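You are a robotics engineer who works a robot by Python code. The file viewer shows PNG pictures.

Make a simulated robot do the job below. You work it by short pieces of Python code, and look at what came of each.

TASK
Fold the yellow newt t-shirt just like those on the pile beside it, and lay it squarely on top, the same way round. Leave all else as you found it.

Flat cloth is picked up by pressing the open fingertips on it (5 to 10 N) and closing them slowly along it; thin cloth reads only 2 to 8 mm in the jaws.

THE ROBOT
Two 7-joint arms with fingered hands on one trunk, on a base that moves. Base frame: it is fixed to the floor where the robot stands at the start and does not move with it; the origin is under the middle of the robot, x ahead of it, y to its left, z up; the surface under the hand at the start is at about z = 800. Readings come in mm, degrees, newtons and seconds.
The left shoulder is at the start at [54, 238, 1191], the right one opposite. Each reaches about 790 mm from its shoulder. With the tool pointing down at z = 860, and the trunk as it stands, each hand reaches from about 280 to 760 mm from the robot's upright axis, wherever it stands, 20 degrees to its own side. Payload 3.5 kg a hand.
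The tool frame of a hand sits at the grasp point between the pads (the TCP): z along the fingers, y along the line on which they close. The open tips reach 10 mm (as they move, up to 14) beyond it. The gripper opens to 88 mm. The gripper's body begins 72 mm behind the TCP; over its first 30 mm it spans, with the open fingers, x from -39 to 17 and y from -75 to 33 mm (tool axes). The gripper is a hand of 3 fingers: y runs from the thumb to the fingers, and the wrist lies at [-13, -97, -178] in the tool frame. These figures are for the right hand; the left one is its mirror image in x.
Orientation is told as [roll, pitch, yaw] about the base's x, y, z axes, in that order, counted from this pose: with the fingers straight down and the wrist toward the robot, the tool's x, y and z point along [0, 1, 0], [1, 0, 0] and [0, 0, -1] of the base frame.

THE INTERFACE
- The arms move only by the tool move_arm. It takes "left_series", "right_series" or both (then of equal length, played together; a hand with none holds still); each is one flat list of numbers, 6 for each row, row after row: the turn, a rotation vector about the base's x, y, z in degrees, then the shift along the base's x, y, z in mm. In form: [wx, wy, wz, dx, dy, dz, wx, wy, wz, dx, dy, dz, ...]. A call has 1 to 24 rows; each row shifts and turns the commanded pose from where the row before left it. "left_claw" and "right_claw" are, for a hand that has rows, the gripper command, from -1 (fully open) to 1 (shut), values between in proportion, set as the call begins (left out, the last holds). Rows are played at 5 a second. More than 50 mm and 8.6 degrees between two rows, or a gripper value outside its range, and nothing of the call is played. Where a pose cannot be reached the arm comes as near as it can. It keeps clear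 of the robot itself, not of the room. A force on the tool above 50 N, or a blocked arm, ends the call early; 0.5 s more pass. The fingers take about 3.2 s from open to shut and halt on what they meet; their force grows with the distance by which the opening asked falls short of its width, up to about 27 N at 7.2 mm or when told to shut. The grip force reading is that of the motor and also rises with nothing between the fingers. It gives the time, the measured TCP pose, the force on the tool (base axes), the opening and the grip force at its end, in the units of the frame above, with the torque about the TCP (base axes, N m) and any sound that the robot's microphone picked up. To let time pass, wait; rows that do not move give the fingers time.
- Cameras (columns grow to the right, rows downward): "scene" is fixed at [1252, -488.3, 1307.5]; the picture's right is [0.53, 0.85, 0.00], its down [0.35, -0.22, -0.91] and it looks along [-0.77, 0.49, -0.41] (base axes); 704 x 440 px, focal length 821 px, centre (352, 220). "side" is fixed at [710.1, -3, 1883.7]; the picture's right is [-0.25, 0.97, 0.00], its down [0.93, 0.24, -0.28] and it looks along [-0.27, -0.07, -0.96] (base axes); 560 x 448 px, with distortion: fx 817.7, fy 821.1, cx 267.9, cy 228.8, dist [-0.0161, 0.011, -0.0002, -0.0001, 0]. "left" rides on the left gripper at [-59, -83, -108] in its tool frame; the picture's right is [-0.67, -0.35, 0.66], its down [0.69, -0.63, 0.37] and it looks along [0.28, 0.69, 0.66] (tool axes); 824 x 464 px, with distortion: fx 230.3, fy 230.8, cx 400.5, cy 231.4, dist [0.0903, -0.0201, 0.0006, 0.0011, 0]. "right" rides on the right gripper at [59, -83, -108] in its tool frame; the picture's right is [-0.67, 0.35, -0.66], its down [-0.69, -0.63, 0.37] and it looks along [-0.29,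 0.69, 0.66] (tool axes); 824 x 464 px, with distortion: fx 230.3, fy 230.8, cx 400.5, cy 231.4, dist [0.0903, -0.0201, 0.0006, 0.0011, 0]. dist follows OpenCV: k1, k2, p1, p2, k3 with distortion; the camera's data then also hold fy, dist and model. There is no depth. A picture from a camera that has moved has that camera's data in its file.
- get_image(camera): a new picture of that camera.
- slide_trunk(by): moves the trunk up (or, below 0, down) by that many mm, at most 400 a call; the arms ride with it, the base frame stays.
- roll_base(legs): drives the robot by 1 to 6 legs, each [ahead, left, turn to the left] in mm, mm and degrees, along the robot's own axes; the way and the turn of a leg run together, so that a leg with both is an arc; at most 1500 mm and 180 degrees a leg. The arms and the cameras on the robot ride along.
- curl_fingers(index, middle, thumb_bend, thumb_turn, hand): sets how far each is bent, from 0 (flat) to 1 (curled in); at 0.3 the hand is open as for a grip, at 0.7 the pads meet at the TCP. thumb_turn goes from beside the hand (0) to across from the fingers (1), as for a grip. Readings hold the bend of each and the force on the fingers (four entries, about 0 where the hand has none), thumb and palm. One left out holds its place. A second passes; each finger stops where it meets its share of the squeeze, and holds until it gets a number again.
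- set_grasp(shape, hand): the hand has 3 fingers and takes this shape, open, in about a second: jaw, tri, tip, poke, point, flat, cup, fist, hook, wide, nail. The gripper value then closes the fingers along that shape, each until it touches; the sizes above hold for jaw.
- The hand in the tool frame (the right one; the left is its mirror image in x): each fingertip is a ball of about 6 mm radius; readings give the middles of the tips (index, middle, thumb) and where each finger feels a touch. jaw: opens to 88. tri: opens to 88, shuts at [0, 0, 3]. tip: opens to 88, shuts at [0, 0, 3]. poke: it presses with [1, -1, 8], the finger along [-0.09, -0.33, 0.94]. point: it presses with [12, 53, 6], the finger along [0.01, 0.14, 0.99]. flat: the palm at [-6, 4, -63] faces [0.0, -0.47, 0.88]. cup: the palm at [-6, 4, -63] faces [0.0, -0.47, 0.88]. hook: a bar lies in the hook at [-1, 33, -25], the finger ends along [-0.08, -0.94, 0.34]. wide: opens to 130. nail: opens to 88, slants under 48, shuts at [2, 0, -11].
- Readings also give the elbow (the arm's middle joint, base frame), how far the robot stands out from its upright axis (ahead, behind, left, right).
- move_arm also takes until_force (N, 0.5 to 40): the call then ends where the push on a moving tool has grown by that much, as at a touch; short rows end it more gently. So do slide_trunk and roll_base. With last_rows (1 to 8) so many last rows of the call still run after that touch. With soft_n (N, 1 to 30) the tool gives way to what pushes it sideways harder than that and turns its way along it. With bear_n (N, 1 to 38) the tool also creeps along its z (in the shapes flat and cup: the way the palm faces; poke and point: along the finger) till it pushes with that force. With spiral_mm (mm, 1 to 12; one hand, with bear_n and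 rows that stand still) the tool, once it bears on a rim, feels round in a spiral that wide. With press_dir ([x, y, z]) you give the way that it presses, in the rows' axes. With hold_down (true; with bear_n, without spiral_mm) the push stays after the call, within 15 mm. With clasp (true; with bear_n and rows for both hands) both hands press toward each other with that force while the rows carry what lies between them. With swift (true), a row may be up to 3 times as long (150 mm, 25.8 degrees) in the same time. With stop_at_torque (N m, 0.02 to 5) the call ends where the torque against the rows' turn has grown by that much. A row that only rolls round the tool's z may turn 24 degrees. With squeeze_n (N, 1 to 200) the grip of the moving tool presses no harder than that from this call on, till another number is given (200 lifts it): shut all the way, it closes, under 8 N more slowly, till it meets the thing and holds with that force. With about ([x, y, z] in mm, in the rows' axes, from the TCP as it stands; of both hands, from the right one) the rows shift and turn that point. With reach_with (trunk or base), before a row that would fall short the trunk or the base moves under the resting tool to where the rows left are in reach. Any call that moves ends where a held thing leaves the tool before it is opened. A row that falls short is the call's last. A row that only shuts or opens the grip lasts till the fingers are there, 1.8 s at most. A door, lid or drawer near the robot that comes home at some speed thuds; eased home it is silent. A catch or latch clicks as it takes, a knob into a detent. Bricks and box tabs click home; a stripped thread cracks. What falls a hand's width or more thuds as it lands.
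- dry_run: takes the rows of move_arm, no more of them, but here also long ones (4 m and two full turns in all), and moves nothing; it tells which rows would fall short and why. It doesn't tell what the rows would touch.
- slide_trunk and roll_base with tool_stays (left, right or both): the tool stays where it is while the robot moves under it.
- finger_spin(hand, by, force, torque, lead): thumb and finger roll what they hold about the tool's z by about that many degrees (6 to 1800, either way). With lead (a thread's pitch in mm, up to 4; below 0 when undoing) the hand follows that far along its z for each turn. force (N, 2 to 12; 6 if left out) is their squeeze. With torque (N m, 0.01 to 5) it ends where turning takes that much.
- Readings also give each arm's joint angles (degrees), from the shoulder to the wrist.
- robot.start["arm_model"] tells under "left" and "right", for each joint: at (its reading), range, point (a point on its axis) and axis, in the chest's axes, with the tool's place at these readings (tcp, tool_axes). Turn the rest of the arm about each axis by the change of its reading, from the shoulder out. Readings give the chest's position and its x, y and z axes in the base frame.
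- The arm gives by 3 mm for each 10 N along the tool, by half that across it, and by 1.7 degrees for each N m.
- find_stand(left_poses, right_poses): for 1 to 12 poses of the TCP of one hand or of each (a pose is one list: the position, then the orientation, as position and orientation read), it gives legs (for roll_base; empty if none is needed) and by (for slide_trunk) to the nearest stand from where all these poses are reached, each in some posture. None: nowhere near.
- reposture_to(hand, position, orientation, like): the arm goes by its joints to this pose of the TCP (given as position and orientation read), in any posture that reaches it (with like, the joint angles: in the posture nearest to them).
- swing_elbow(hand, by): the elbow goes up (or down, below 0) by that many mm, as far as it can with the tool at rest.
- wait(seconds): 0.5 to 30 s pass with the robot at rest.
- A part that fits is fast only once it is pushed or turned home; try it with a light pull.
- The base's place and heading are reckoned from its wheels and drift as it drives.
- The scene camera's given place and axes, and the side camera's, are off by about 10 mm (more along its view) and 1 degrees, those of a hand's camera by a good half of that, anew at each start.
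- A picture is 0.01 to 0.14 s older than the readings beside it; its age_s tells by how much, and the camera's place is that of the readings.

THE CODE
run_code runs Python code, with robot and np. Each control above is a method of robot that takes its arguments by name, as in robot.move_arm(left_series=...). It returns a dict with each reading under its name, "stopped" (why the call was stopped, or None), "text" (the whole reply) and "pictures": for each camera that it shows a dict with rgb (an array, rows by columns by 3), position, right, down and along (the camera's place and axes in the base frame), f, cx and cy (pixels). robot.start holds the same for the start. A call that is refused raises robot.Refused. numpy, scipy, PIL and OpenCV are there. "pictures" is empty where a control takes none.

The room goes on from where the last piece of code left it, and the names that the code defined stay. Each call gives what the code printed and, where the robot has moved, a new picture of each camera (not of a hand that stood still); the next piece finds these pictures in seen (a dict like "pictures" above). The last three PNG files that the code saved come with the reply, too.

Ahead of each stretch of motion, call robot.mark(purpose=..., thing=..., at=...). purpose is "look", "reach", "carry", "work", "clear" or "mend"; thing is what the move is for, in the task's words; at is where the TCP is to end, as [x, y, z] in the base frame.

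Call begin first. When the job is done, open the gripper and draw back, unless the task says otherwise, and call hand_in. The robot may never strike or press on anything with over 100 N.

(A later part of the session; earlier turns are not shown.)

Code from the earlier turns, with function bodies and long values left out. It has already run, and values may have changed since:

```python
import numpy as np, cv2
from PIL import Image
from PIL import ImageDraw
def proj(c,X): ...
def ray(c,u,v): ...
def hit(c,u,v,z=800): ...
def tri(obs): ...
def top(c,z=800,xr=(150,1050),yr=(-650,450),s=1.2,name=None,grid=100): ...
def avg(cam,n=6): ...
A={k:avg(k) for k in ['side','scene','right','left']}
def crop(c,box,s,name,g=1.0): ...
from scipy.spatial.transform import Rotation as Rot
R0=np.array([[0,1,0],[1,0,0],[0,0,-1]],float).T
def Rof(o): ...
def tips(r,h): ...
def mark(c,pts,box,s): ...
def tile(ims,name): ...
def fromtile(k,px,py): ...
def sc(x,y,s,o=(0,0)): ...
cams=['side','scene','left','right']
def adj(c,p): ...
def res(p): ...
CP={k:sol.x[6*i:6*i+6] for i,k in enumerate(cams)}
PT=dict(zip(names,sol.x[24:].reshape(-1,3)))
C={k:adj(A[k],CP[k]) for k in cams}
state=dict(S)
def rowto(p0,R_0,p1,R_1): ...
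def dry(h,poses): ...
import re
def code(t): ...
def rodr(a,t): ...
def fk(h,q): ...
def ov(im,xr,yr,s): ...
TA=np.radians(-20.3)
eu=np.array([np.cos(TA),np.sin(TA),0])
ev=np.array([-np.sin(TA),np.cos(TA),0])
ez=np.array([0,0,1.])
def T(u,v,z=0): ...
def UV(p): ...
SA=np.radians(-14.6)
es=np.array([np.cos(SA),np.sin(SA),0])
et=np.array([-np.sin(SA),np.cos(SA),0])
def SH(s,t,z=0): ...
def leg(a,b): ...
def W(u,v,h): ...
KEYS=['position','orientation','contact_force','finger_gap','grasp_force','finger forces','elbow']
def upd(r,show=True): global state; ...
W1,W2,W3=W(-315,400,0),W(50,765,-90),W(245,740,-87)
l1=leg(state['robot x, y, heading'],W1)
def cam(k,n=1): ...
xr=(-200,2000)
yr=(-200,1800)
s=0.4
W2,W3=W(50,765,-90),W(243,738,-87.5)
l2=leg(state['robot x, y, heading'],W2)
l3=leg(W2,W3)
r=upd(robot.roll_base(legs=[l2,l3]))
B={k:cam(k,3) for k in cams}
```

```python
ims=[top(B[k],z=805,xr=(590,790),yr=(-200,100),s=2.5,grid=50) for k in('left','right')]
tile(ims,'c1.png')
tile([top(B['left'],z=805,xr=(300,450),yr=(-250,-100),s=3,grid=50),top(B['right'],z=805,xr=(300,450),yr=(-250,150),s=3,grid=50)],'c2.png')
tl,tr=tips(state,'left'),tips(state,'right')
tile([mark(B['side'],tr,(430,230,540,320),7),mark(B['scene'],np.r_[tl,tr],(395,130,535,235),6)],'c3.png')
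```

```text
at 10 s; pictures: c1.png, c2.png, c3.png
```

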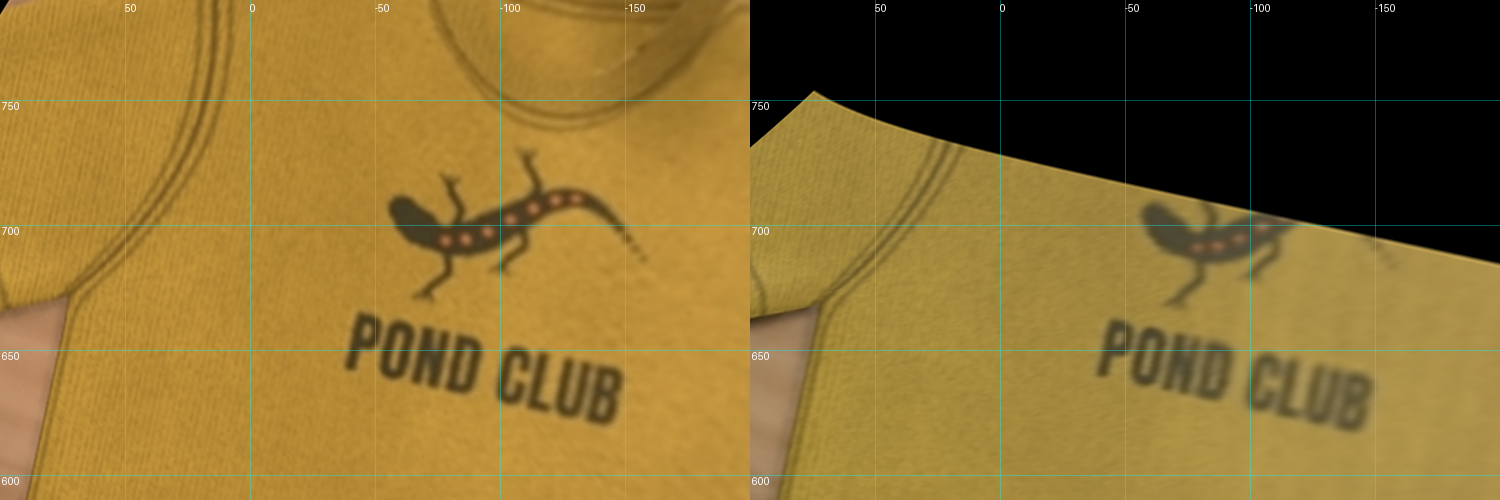

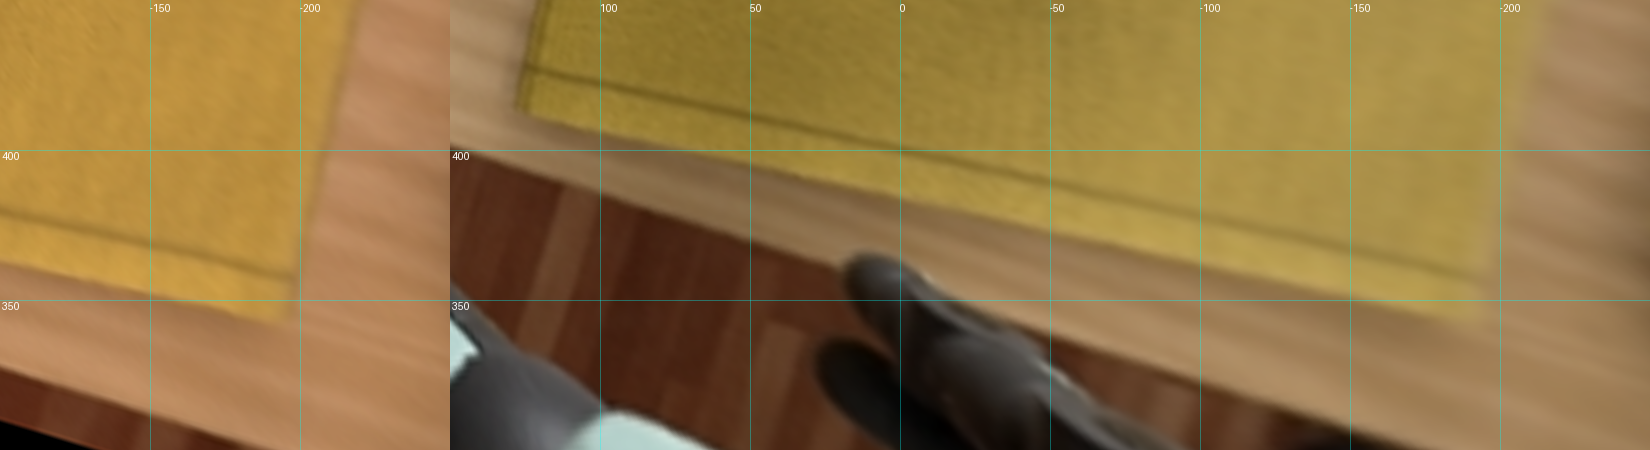

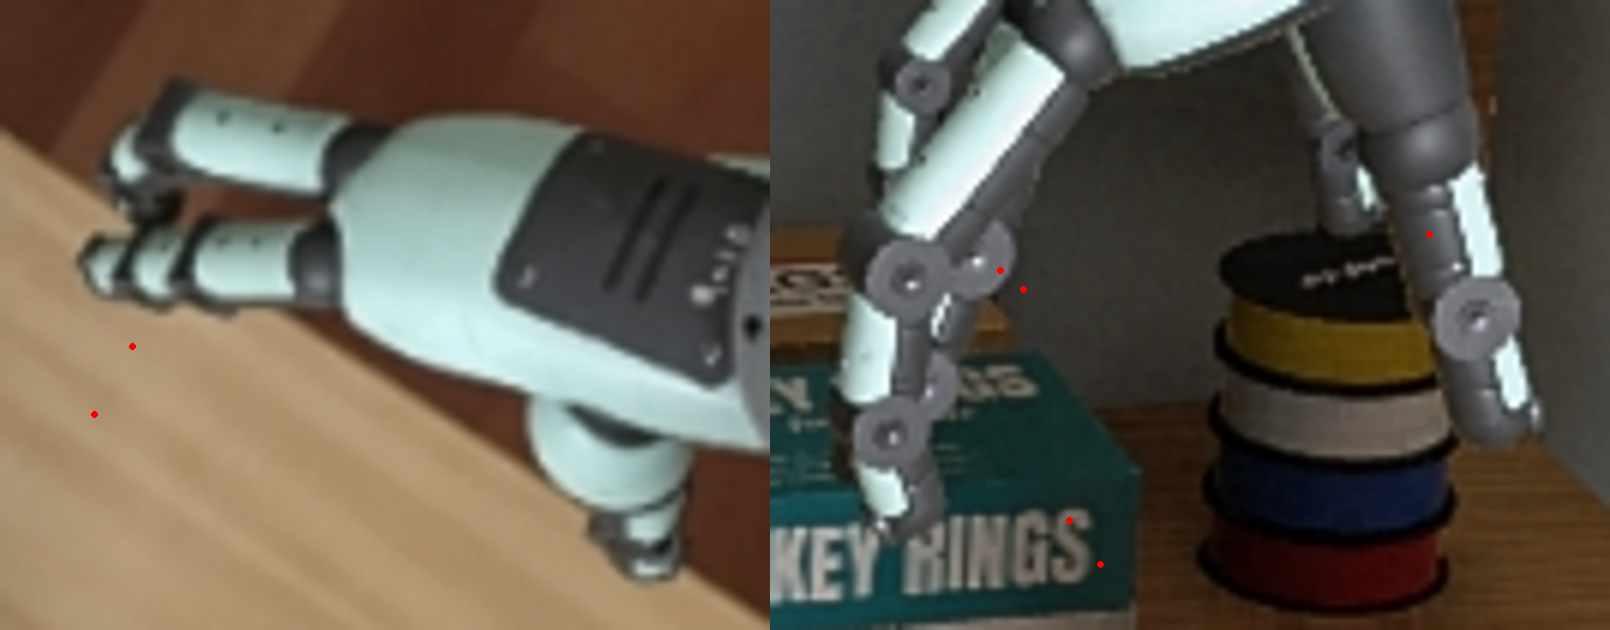

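```python
def fit2d(Wp,Op):
    Wp=np.array(Wp,float)[:,:2];Op=np.array(Op,float)[:,:2];a=Wp-Wp.mean(0);b=Op-Op.mean(0)
    th=np.arctan2(np.sum(a[:,0]*b[:,1]-a[:,1]*b[:,0]),np.sum(a*b));R=rodr([0,0,1],th)
    t=np.r_[Op.mean(0),0]-R@np.r_[Wp.mean(0),0]
    print('drift',np.degrees(th),t,'res',np.linalg.norm((Wp@R[:2,:2].T+t[:2])-Op,axis=1).round(1));return R,t
DR,Dt=fit2d([PT[n] for n in['d1','d7','P','pitL','hemR','d1','P','pitL','hemL','hemR']],
 [(694,-78.4),(710.4,-130.4),(642.8,-38),(672,72.4),(343,-195.7),(691.2,-79.2),(640,-38.8),(668.8,72),(412.7,127.7),(343.3,-191.7)])
def w2o(p): return DR@np.asarray(p,float)+Dt
def o2w(p): return (np.asarray(p,float)-Dt)@DR
def camw(k,n=1):
    c=cam(k,n)
    if k in('left','right'):
        c['position']=o2w(c['position'])
        for a in['right','down','along']:c[a]=DR.T@c[a]
    return c
def pose(h): return o2w(state[h+'_position']),DR.T@Rof(state[h+'_orientation'])
def ori(yaw,pitch=0,roll=0):
    # pitch>0: fingers point ahead (along the hand's own yaw); roll about the ahead axis
    return rodr([0,0,1],np.radians(yaw))@rodr([0,1,0],np.radians(-pitch))@rodr([1,0,0],np.radians(roll))@R0
from scipy.spatial.transform import Slerp
from scipy.interpolate import PchipInterpolator
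CMD={h:pose(h) for h in('left','right')}
def series(h,poses,start=None):
    p,R=start or CMD[h];rows=[]
    for q,R1 in poses:
        rows+=rowto(w2o(p),DR@R,w2o(q),DR@R1);p,R=q,R1
    return [float(x) for x in rows]
def path(h,way,n,ease=True,start=None):
    way=[start or CMD[h]]+list(way);Pp=np.array([w[0] for w in way]);Rs=Rot.from_matrix([w[1] for w in way])
    d=np.r_[0,np.cumsum([max(np.linalg.norm(Pp[i+1]-Pp[i]),np.degrees((Rs[i+1]*Rs[i].inv()).magnitude())*4,1e-3) for i in range(len(way)-1)])];d/=d[-1]
    s=np.arange(1,n+1)/n
    if ease: s=0.5*s+0.5*(0.5-0.5*np.cos(np.pi*s))
    s=np.clip(s,0,1);f=PchipInterpolator(d,Pp);g=Slerp(d,Rs)
    return [(f(x),g(x).as_matrix()) for x in s]
def dryp(L=None,R=None,full=False):
    kw={}
    if L:kw['left_series']=series('left',L)
    if R:kw['right_series']=series('right',R)
    t=robot.dry_run(**kw)['text'];return t if full else '\n'.join(l for l in t.split('\n') if 'fingertips' not in l)
def go(L=None,R=None,show=True,**kw):
    if L:kw['left_series']=series('left',L)
    if R:kw['right_series']=series('right',R)
    r=robot.move_arm(**kw);upd(r,False)
    odd=r['stopped'] or 'bear_n' in kw or 'until_force' in kw
    for h,Q in(('left',L),('right',R)):
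        if Q: CMD[h]=pose(h) if odd else Q[-1]
    if show: rep(r)
    return r
def rep(r):
    print('t',r['time_s'],'stopped',r['stopped'])
    for h in('left','right'):
        print(' ',h,'uvz',UV(pose(h)[0]).round(1),'ori',r[h+'_orientation'],'F',r[h+'_contact_force'],'gap',r[h+'_finger_gap'],'grip',r[h+'_grasp_force'],'ff',r[h+'_finger forces'],'elb',UV(o2w(r[h+'_elbow'])).round())
    ex=[l for l in r['text'].split('\n') if not re.match(r'(left_|right_|time_s|trunk travel|robot x|stands out|chest )',l)]
    if ex:print(ex)
def mk(purpose,p,thing='yellow newt t-shirt'): robot.mark(purpose=purpose,thing=thing,at=[float(x) for x in w2o(p)])
bx=state['robot x, y, heading'];print('robot uv',UV(o2w([bx[0],bx[1],0])))
gL,gR=SH(413,92,0),SH(17,92,0);print(UV(gL),UV(gR))
Y0=-104.6;Y1=-110.3
L=[(gL+825*ez,ori(Y0)),(gL+808*ez,ori(Y0))];R=[(gR+825*ez,ori(Y0)),(gR+808*ez,ori(Y0))]
for v,z,pt in[(230,900,5),(280,1020,20),(350,1130,35),(400,1175,40),(330,1090,30),(250,1000,15),(150,890,0),(62,812,0)]:
    L.append((T(446,v,z),ori(Y1,pt)));R.append((T(50,v,z),ori(Y1,pt)))
print(dryp(L,R))
```

```text
drift 1.9788460520514266 [ 32.39828673 -12.87722505   0.        ] res [2.4 2.9 1.5 2.2 1.  2.3 1.9 3.5 2.3 3.3]
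robot uv [242.74843169 736.82191752   0.        ]
[438.09805728 221.18844337   0.        ] [ 44.05605157 181.85782248   0.        ]
left hand would fall short: row 5, 6, 7, 8 (row 5: joint 4 at its end (1 is at the shoulder); short by 93.0 mm and 11.0 degrees; another posture of the arm reaches the last pose; with reach_with the robot looks for a place from which the rows are in reach)
right hand would fall short: row 5, 6, 7, 8 (row 5: joint 4 at its end (1 is at the shoulder); short by 118.0 mm and 14.0 degrees; another posture of the arm reaches the last pose; with reach_with the robot looks for a place from which the rows are in reach)
at 10 s; pictures: scene, side
```

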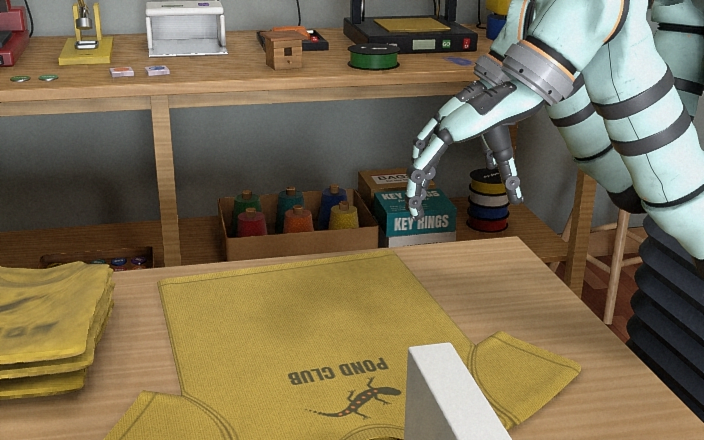

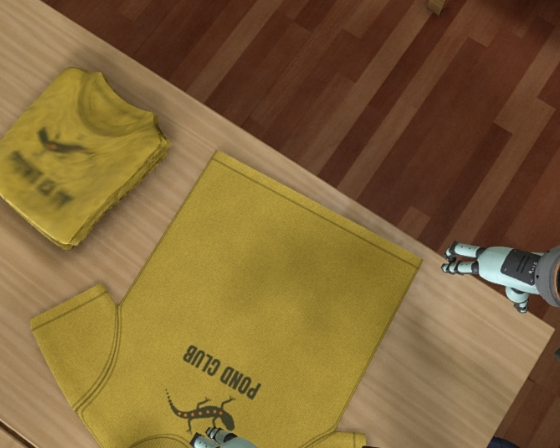

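```python
def test(vtop,pt,rl,ztop=1172):
    L=[(gL+825*ez,ori(Y0)),(gL+808*ez,ori(Y0))];R=[(gR+825*ez,ori(Y0)),(gR+808*ez,ori(Y0))]
    for f in(.2,.4,.6,.8,1):
        v=200+(vtop-200)*f**1.5;z=808+(ztop-808)*f
        L.append((T(446,v,z),ori(Y1,pt*f,-rl*f)));R.append((T(50,v,z),ori(Y1,pt*f,rl*f)))
    for f in(.8,.6,.4,.2,0):
        v=62+(vtop-62)*f;z=810+(ztop-810)*f
        L.append((T(446,v,z),ori(Y1,pt*f,-rl*f)));R.append((T(50,v,z),ori(Y1,pt*f,rl*f)))
    return re.sub(r'; (another|with reach|no clear|the last).*','',dryp(L,R)).replace('\n',' | ')
print(ori(0,0,20)[:,2])
for vtop,pt,rl in[(400,0,0),(400,10,0),(400,0,25),(400,15,30),(370,10,0),(370,15,20),(340,15,0),(340,25,0),(400,-10,0)]:
    print(vtop,pt,rl,test(vtop,pt,rl))
```

```text
[ 0.          0.34202014 -0.93969262]
400 0 0 right hand would fall short: row 7 (row 7: joint 4, 6 at its end (1 is at the shoulder); short by 58.0 mm and 0.0 degrees
400 10 0 left hand would fall short: row 7, 8 (row 7: joint 4 at its end (1 is at the shoulder); short by 88.0 mm and 2.0 degrees | right hand would fall short: row 6, 7, 8 (row 6: joint 4, 6 at its end (1 is at the shoulder); short by 38.0 mm and 1.0 degrees
400 0 25 right hand would fall short: row 7 (row 7: joint 4 at its end (1 is at the shoulder); short by 68.0 mm and 4.0 degrees
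400 15 30 left hand would fall short: row 7, 8 (row 7: joint 4 at its end (1 is at the shoulder); short by 93.0 mm and 6.0 degrees | right hand would fall short: row 6, 7, 8 (row 6: joint 4 at its end (1 is at the shoulder); short by 45.0 mm and 3.0 degrees
370 10 0 right hand would fall short: row 7, 8 (row 7: joint 4, 6 at its end (1 is at the shoulder); short by 77.0 mm and 2.0 degrees
370 15 20 left hand would fall short: row 7 (row 7: joint 4 at its end (1 is at the shoulder); short by 54.0 mm and 4.0 degrees | right hand would fall short: row 6, 7, 8 (row 6: joint 4 at its end (1 is at the shoulder); short by 19.0 mm and 1.0 degrees
340 15 0 right hand would fall short: row 7 (row 7: joint 4, 6 at its end (1 is at the shoulder); short by 50.0 mm and 3.0 degrees
340 25 0 left hand would fall short: row 7 (row 7: joint 4, 6 at its end (1 is at the shoulder); short by 61.0 mm and 4.0 degrees | right hand would fall short: row 6, 7, 8 (row 6: joint 4, 6 at its end (1 is at the shoulder); short by 21.0 mm and 1.0 degrees
400 -10 0 every row is in reach
at 10 s; pictures: scene, side
```

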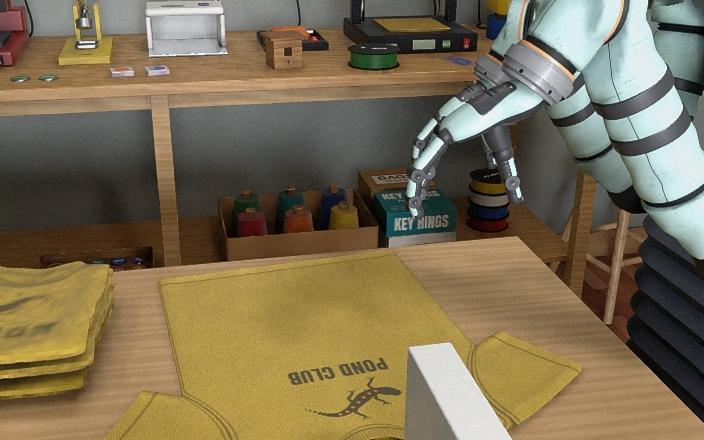

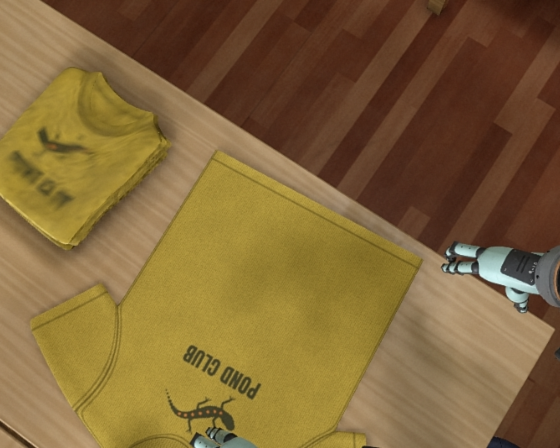

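```python
def claw(g): return float(np.clip(1-2*g/88,-1,1))
mk('reach',gR+822*ez)
L=path('left',[(gL+822*ez,ori(Y0))],10)
R=path('right',[(gR+np.array([8,25,865]),ori(Y0)),(gR+822*ez,ori(Y0))],10)
print(dryp(L,R))
r=go(L,R,left_claw=claw(44),right_claw=claw(44))
print(r['left_fingertips'],r['right_fingertips'])
B={k:camw(k,2) for k in cams}
def topuv(c,z=805,ur=(-40,540),vr=(-400,470),s=1.6,grid=50,name=None):
    c=dict(c);M=np.array([eu,ev,ez]);c['position']=M@c['position']-np.array([299,0,0])
    for a in['right','down','along']:c[a]=M@c[a]
    return top(c,z=z,xr=ur,yr=vr,s=s,grid=grid,name=name)
def dots(im,pts,ur,vr,s,col=(255,0,0)):
    d=ImageDraw.Draw(im)
    for p in pts:
        x=(vr[1]-p[1])*s;y=(ur[1]-p[0])*s;d.ellipse([x-3,y-3,x+3,y+3],fill=col)
    return im
u1,v1=(360,510),(130,310);u2,v2=(-20,130),(100,280)
tile([dots(topuv(B['left'],ur=u1,vr=v1,s=4),[UV(o2w(p)) for p in tips(state,'left')],u1,v1,4),dots(topuv(B['right'],ur=u2,vr=v2,s=4),[UV(o2w(p)) for p in tips(state,'right')],u2,v2,4)],'c1.png')
```

```text
every row is in reach
t 13.6 stopped None
  left uvz [438.5 221.5 823.6] ori [0.1, -0.1, -102.6] F [1.0, 0.3, 0.9] gap 43.7 grip 0.1 ff [0.0, 0.1, 0.0, 0.0, 0.0, 0.0] elb [571. 567. 929.]
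  right uvz [ 43.9 182.4 823.3] ori [0.1, 0.1, -102.7] F [0.2, 2.8, 2.1] gap 43.3 grip 0.1 ff [0.0, 0.0, 0.0, 0.0, 0.0, 0.1] elb [-65. 542. 925.]
["left joints allow a turn about the tool's z of: [160.0, -70.0]", "right joints allow a turn about the tool's z of: [90.0, -120.0]"]
[[-4.7, 27.1, 2.7], [9.4, 28.1, 3.1], [-0.4, -28.1, 2.3]] [[5.5, 26.7, 3.5], [-8.9, 28.0, 2.2], [-0.1, -29.0, 1.7]]
at 14 s; pictures: scene, right, left, side, c1.png
```

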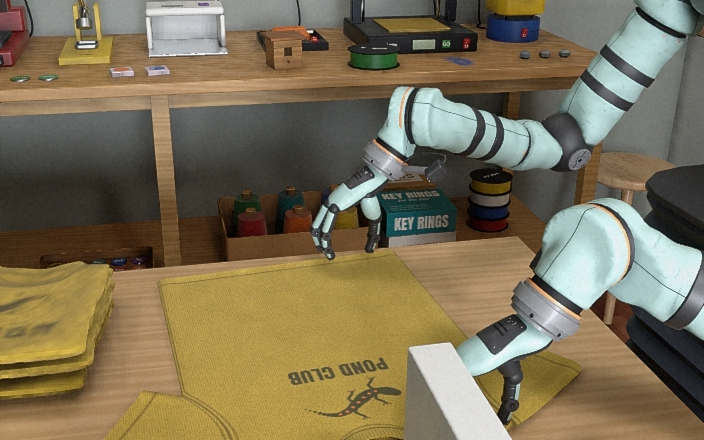

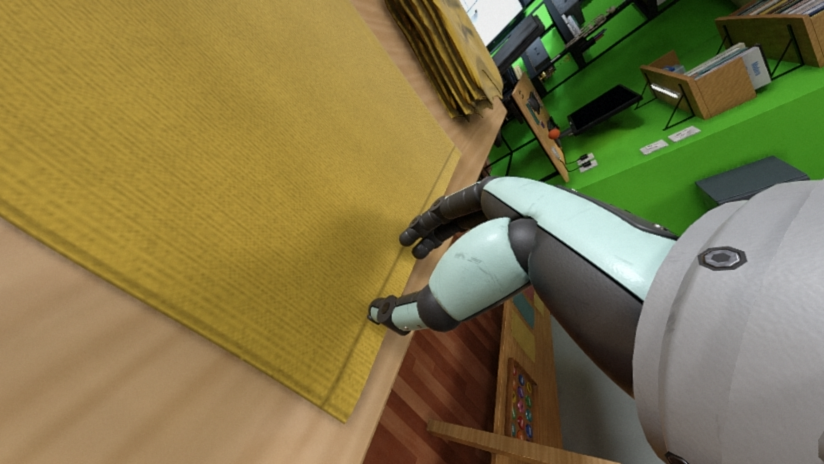

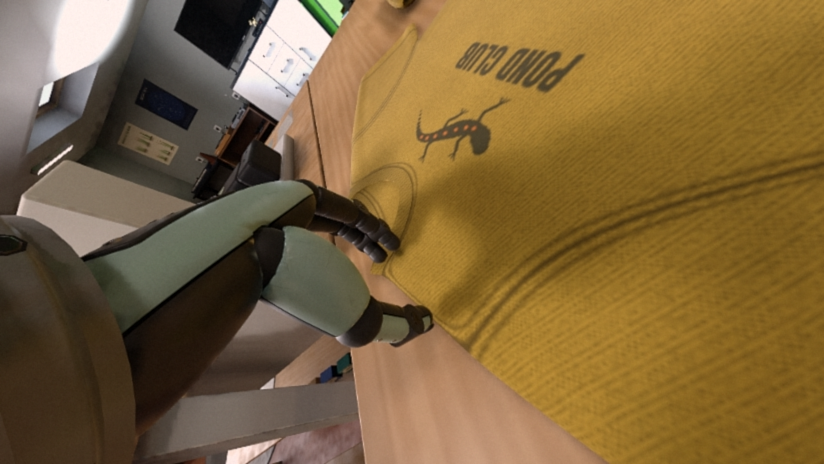

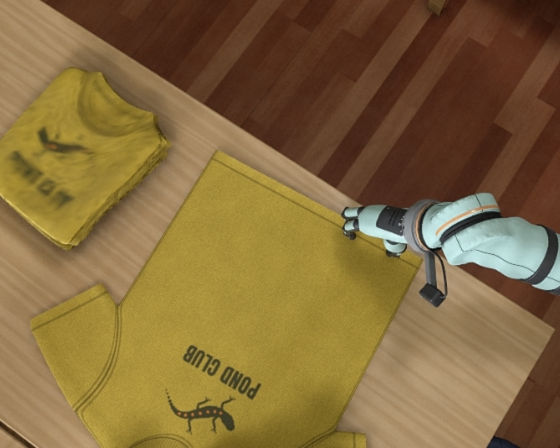

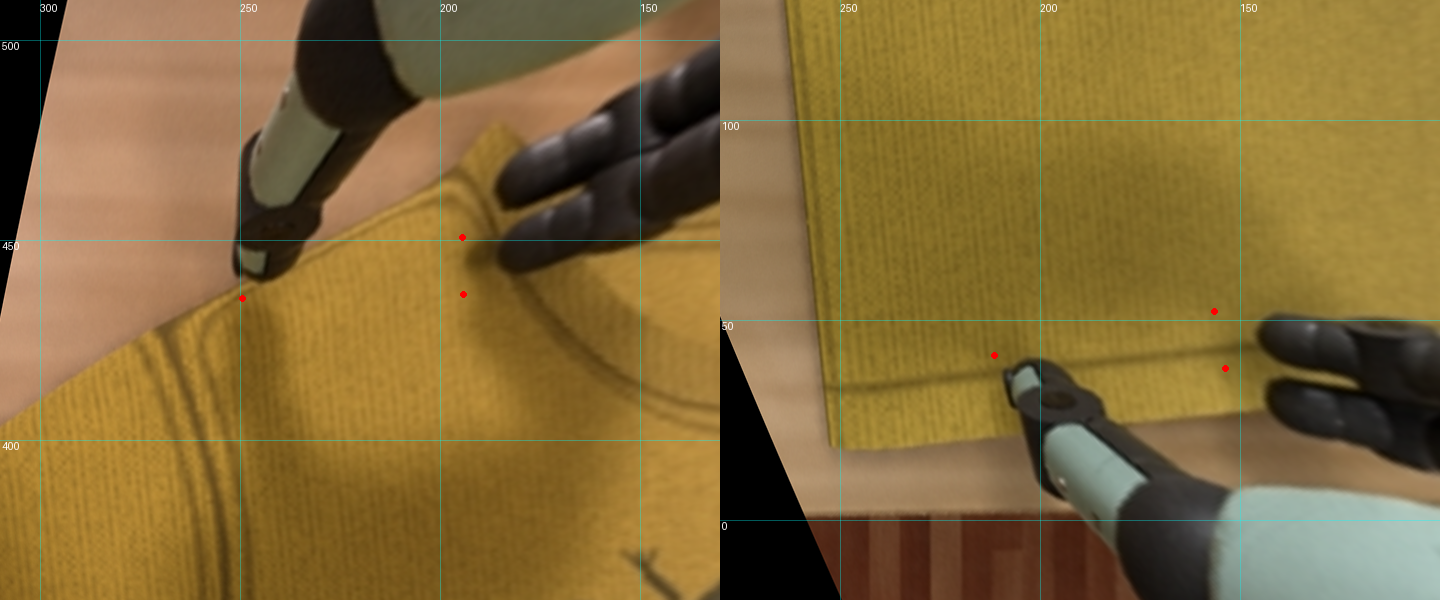

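```python
gL=SH(406,92,0)
mk('reach',gR+808*ez)
go(path('left',[(gL+812*ez,ori(Y0))],2),path('right',[(gR+812*ez,ori(Y0))],2),show=False)
def still(h,n): return [CMD[h]]*n
r=go(still('left',5),still('right',5),bear_n=7)
print(r['left_fingertips'],r['right_fingertips'])
```

```text
t 15.8 stopped None
  left uvz [431.3 221.7 812. ] ori [0.2, -0.5, -102.6] F [-1.2, 0.4, 6.4] gap 44.1 grip 0.0 ff [0.0, 0.0, 0.0, 0.0, 0.0, 0.0] elb [568. 568. 928.]
  right uvz [ 44.5 182.6 811.2] ori [0.0, -0.1, -102.7] F [0.1, 2.6, 6.1] gap 43.7 grip 0.2 ff [0.0, 0.1, 0.1, 0.0, 0.1, 0.1] elb [-65. 544. 923.]
["left joints allow a turn about the tool's z of: [150.0, -70.0]", "right joints allow a turn about the tool's z of: [130.0, -120.0]"]
[[-4.9, 27.9, 2.8], [9.4, 28.1, 3.1], [-0.4, -28.1, 2.3]] [[5.3, 27.9, 3.3], [-8.9, 28.0, 2.2], [-0.1, -29.0, 1.7]]
at 16 s; pictures: scene, right, left, side
```

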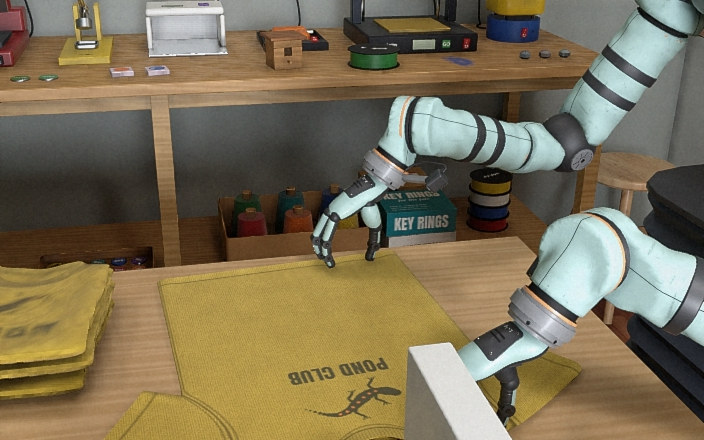

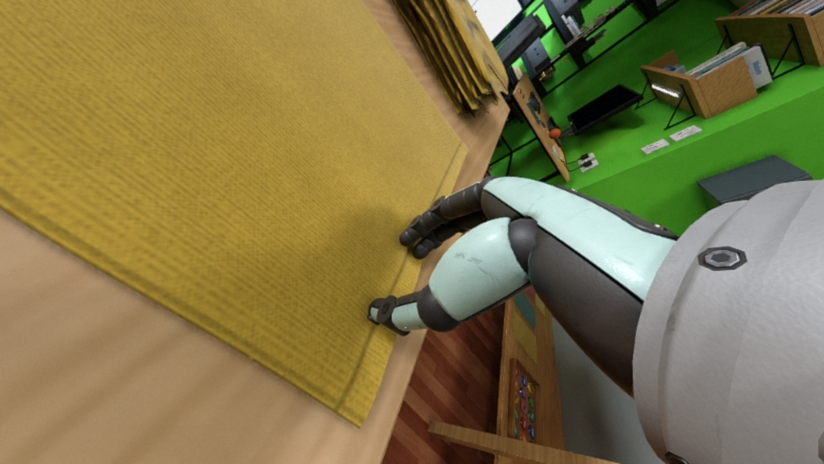

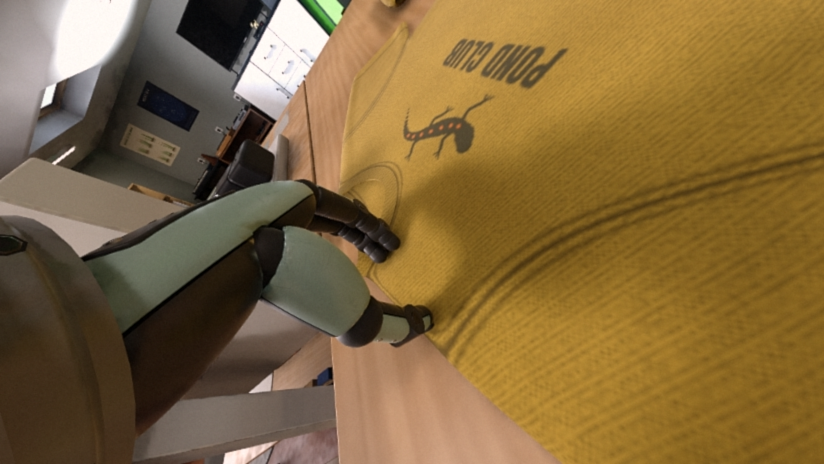

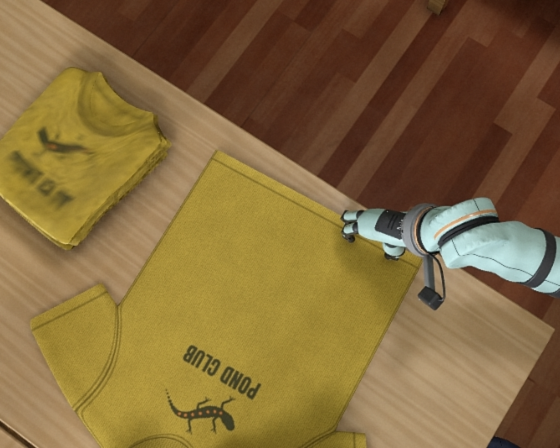

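```python
r=go(still('left',5),still('right',5),bear_n=9)
print(r['left_fingertips'],r['right_fingertips']);print(r['text'])
```

```text
t 17.3 stopped None
  left uvz [431.4 221.4 812. ] ori [-0.1, -0.5, -102.6] F [-0.8, 0.2, 8.9] gap 44.1 grip 0.0 ff [0.0, 0.0, 0.0, 0.0, 0.1, 0.0] elb [568. 568. 928.]
  right uvz [ 44.8 182.9 811.1] ori [0.0, -0.2, -102.8] F [-2.4, 1.5, 10.2] gap 43.7 grip 0.1 ff [0.0, 0.0, 0.0, 0.1, 0.1, 0.1] elb [-64. 545. 923.]
["left joints allow a turn about the tool's z of: [150.0, -70.0]", "right joints allow a turn about the tool's z of: [130.0, -120.0]"]
[[-4.9, 27.9, 2.8], [9.4, 28.1, 3.1], [-0.2, -28.8, 2.3]] [[5.3, 27.9, 3.3], [-8.9, 28.0, 2.2], [-0.6, -28.6, 3.5]]
time_s: 17.3
left_position: [795.4, -32.3, 812.0]
left_orientation: [-0.1, -0.5, -102.6]
left_contact_force: [-0.8, 0.2, 8.9]
left_mean force: [-1.11, 0.29, 8.92]
left_wrist_torque: [-0.25, -0.2, 0.08]
left_finger_gap: 44.1
left_grasp_force: 0.0
left_shape: jaw
left_bend: [0.5, 0.5, 0.5, 1.0]
left_finger forces: [0.0, 0.0, 0.0, 0.0, 0.1, 0.0]
left_fingertips: [[-4.9, 27.9, 2.8], [9.4, 28.1, 3.1], [-0.2, -28.8, 2.3]]
left_joint angles: [26.8, 19.6, -23.3, 98.0, 32.9, -92.0, 63.3]
left_elbow: [1034.0, 254.0, 928.0]
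right_position: [416.3, 52.7, 811.1]
right_orientation: [0.0, -0.2, -102.8]
right_contact_force: [-2.4, 1.5, 10.2]
right_mean force: [-1.24, 2.06, 8.81]
right_wrist_torque: [0.04, -0.01, 0.12]
right_finger_gap: 43.7
right_grasp_force: 0.1
right_shape: jaw
right_bend: [0.5, 0.5, 0.51, 1.0]
right_finger forces: [0.0, 0.0, 0.0, 0.1, 0.1, 0.1]
right_fingertips: [[5.3, 27.9, 3.3], [-8.9, 28.0, 2.2], [-0.6, -28.6, 3.5]]
right_joint angles: [24.7, 17.7, -8.6, 94.0, 37.3, -86.5, 39.8]
right_elbow: [427.0, 431.0, 923.1]
left joints allow a turn about the tool's z of: [150.0, -70.0]
right joints allow a turn about the tool's z of: [130.0, -120.0]
trunk travel left (down, up): [-265.0, 190.0]
robot x, y, heading: [778.1, 516.4, -105.3]
stands out: [600.0, 250.0, 390.0, 380.0]
chest position: [777.3, 515.0, 1188.7]
chest axes: [[-0.2649, -0.9594, -0.0972], [0.9639, -0.2661, 0.0001], [-0.0259, -0.0937, 0.9953]]
at 17 s; pictures: scene, side
```

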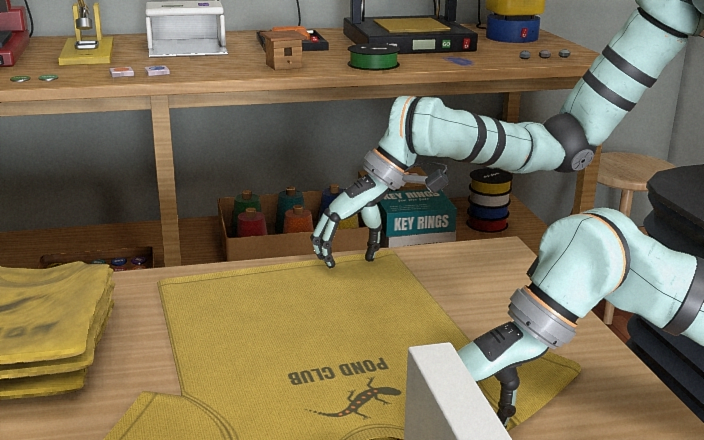

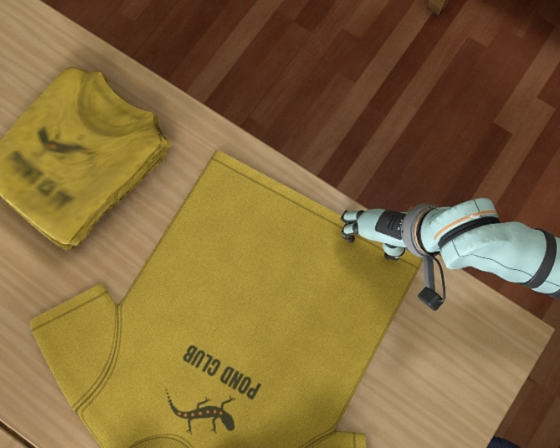

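```python
mk('work',CMD['right'][0])
r=go(still('left',11),still('right',11),bear_n=8,left_claw=1,right_claw=1)
print(r['left_fingertips'],r['right_fingertips'])
B={k:camw(k,2) for k in cams}
def cropi(c,box,s,g=0.75):
    im=Image.fromarray(c['rgb']).crop(box);im=im.resize((int(im.width*s),int(im.height*s)),Image.BICUBIC)
    return Image.fromarray((255*(np.asarray(im)/255.)**g).astype(np.uint8))
tile([cropi(B['left'],(340,200,500,360),5),cropi(B['right'],(310,200,470,360),5)],'c1.png')
```

```text
t 22.0 stopped None
  left uvz [430.5 221.4 812.7] ori [-0.2, -0.2, -102.6] F [-0.6, 0.7, 8.0] gap 0.0 grip 26.8 ff [0.0, 0.1, 0.0, 0.1, 0.1, 0.0] elb [567. 567. 928.]
  right uvz [ 44.8 182.9 811.6] ori [0.1, 0.1, -102.7] F [2.0, 3.9, 8.0] gap 0.0 grip 26.9 ff [0.0, 0.0, 0.0, 0.1, 0.1, 0.0] elb [-65. 544. 924.]
["left joints allow a turn about the tool's z of: [150.0, -70.0]", "right joints allow a turn about the tool's z of: [130.0, -120.0]"]
[[-5.2, 4.1, 3.9], [9.8, 3.4, 3.4], [-0.6, -9.1, 3.1]] [[4.8, 2.6, 3.9], [-8.9, 2.3, 3.7], [0.2, -11.5, 2.5]]
at 22 s; pictures: scene, right, left, side, c1.png
```

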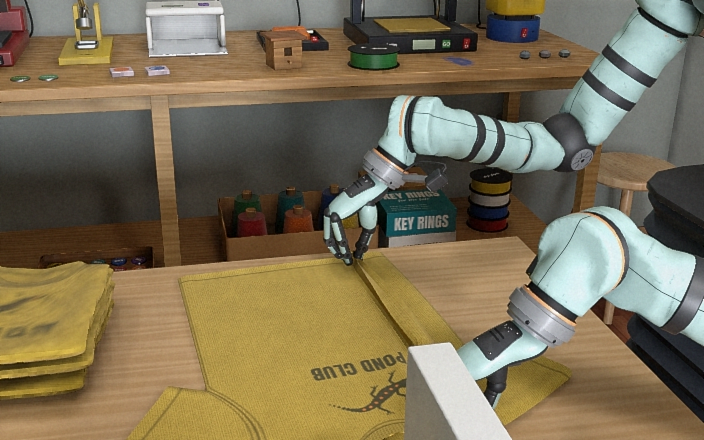

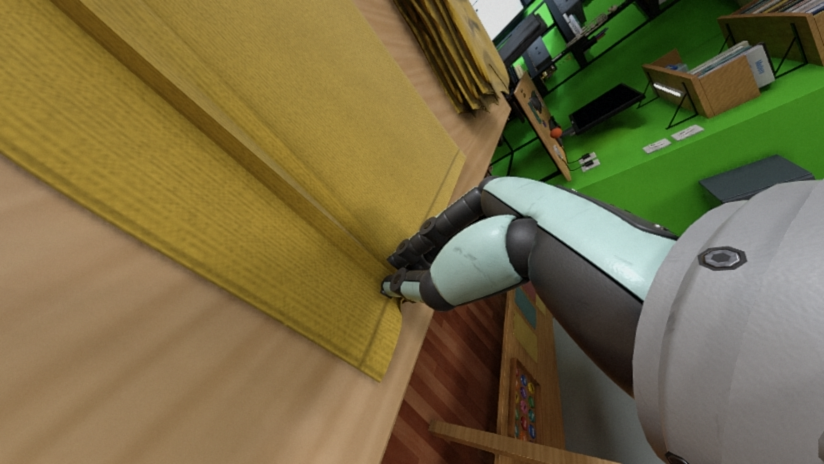

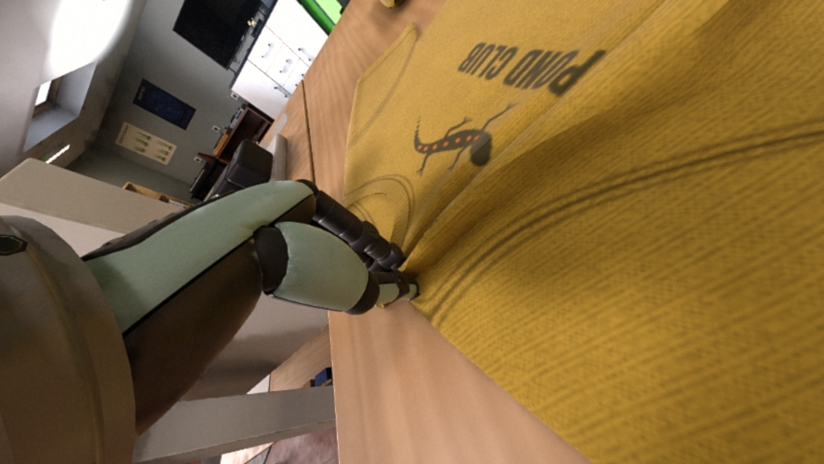

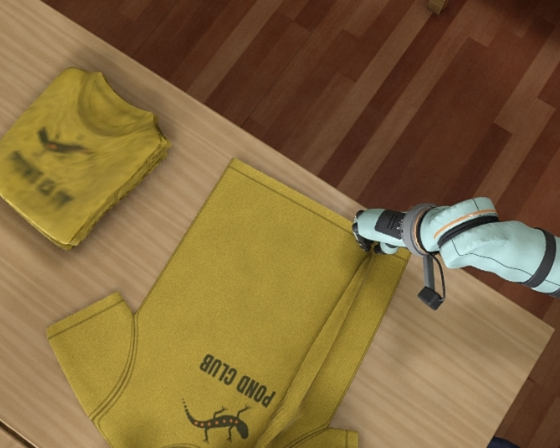

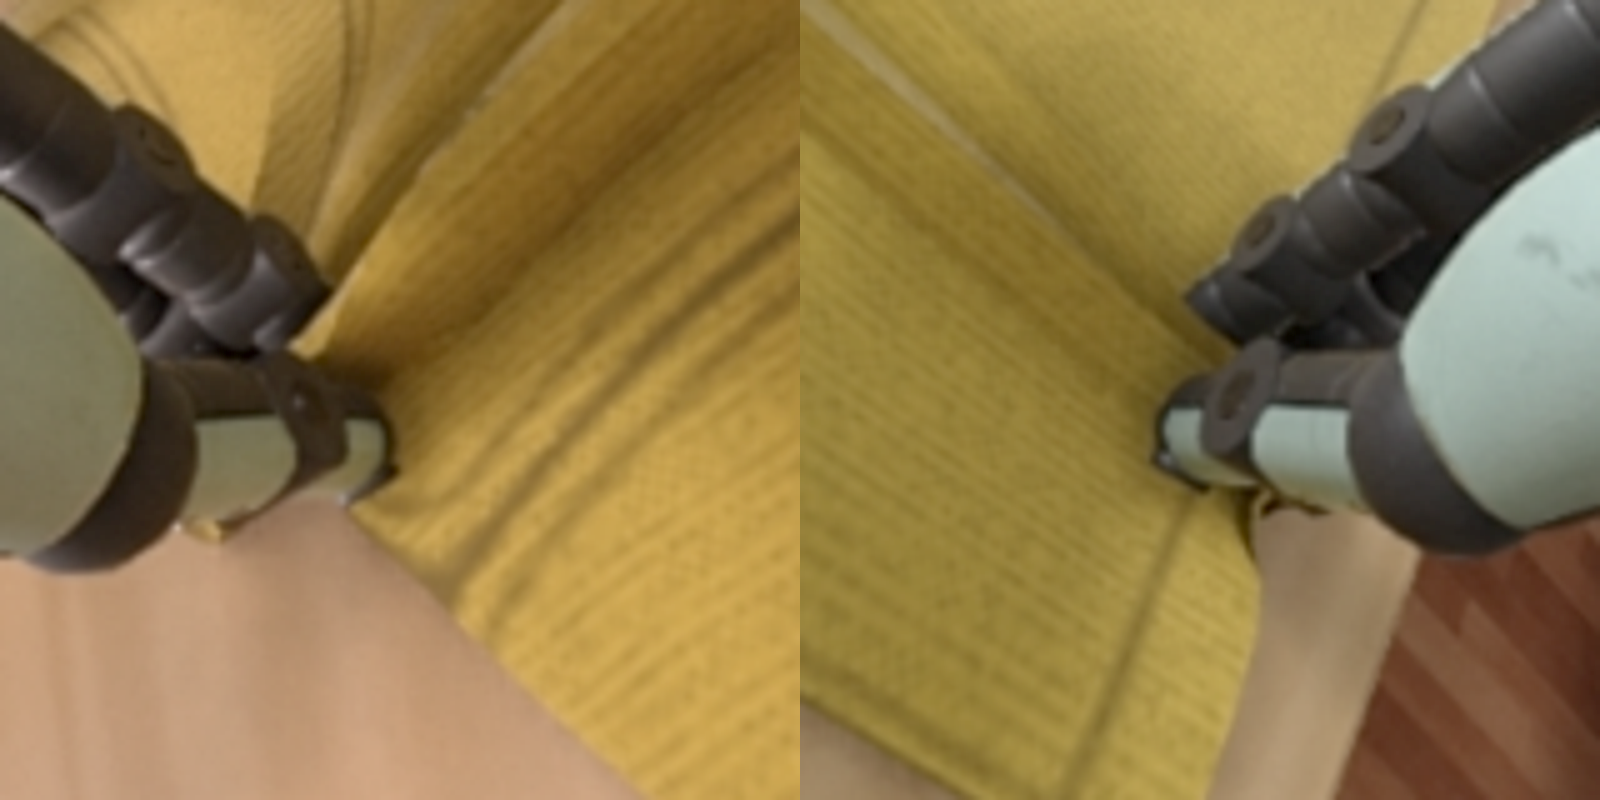

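```python
mk('work',T(50,200,900))
L=path('left',[(T(434,222,900),ori(-106.5))],6);R=path('right',[(T(46,196,900),ori(-106.5))],6)
print(dryp(L,R))
r=go(L,R)
B={k:camw(k,2) for k in cams}
tile([cropi(B['left'],(300,160,560,420),3),cropi(B['right'],(260,160,520,420),3)],'c1.png')
tile([cropi(B['scene'],(250,130,600,440),2.5),cropi(B['side'],(230,170,470,448),2.8)],'c2.png')
```

```text
every row is in reach
t 23.8 stopped None
  left uvz [434.2 221.7 896.2] ori [0.2, 0.3, -104.6] F [-0.5, 0.8, 0.9] gap 0.0 grip 26.9 ff [0.0, 0.0, 0.0, 0.1, 0.0, 0.0] elb [557. 544. 938.]
  right uvz [ 45.9 195.6 896.5] ori [0.1, -0.1, -104.1] F [-0.3, 2.0, 0.7] gap 0.0 grip 27.1 ff [0.0, 0.0, 0.0, 0.1, 0.1, 0.0] elb [-52. 528. 929.]
["left joints allow a turn about the tool's z of: [290.0, -70.0]", "right joints allow a turn about the tool's z of: [80.0, -280.0]"]
at 24 s; pictures: scene, right, left, side, c1.png, c2.png
```

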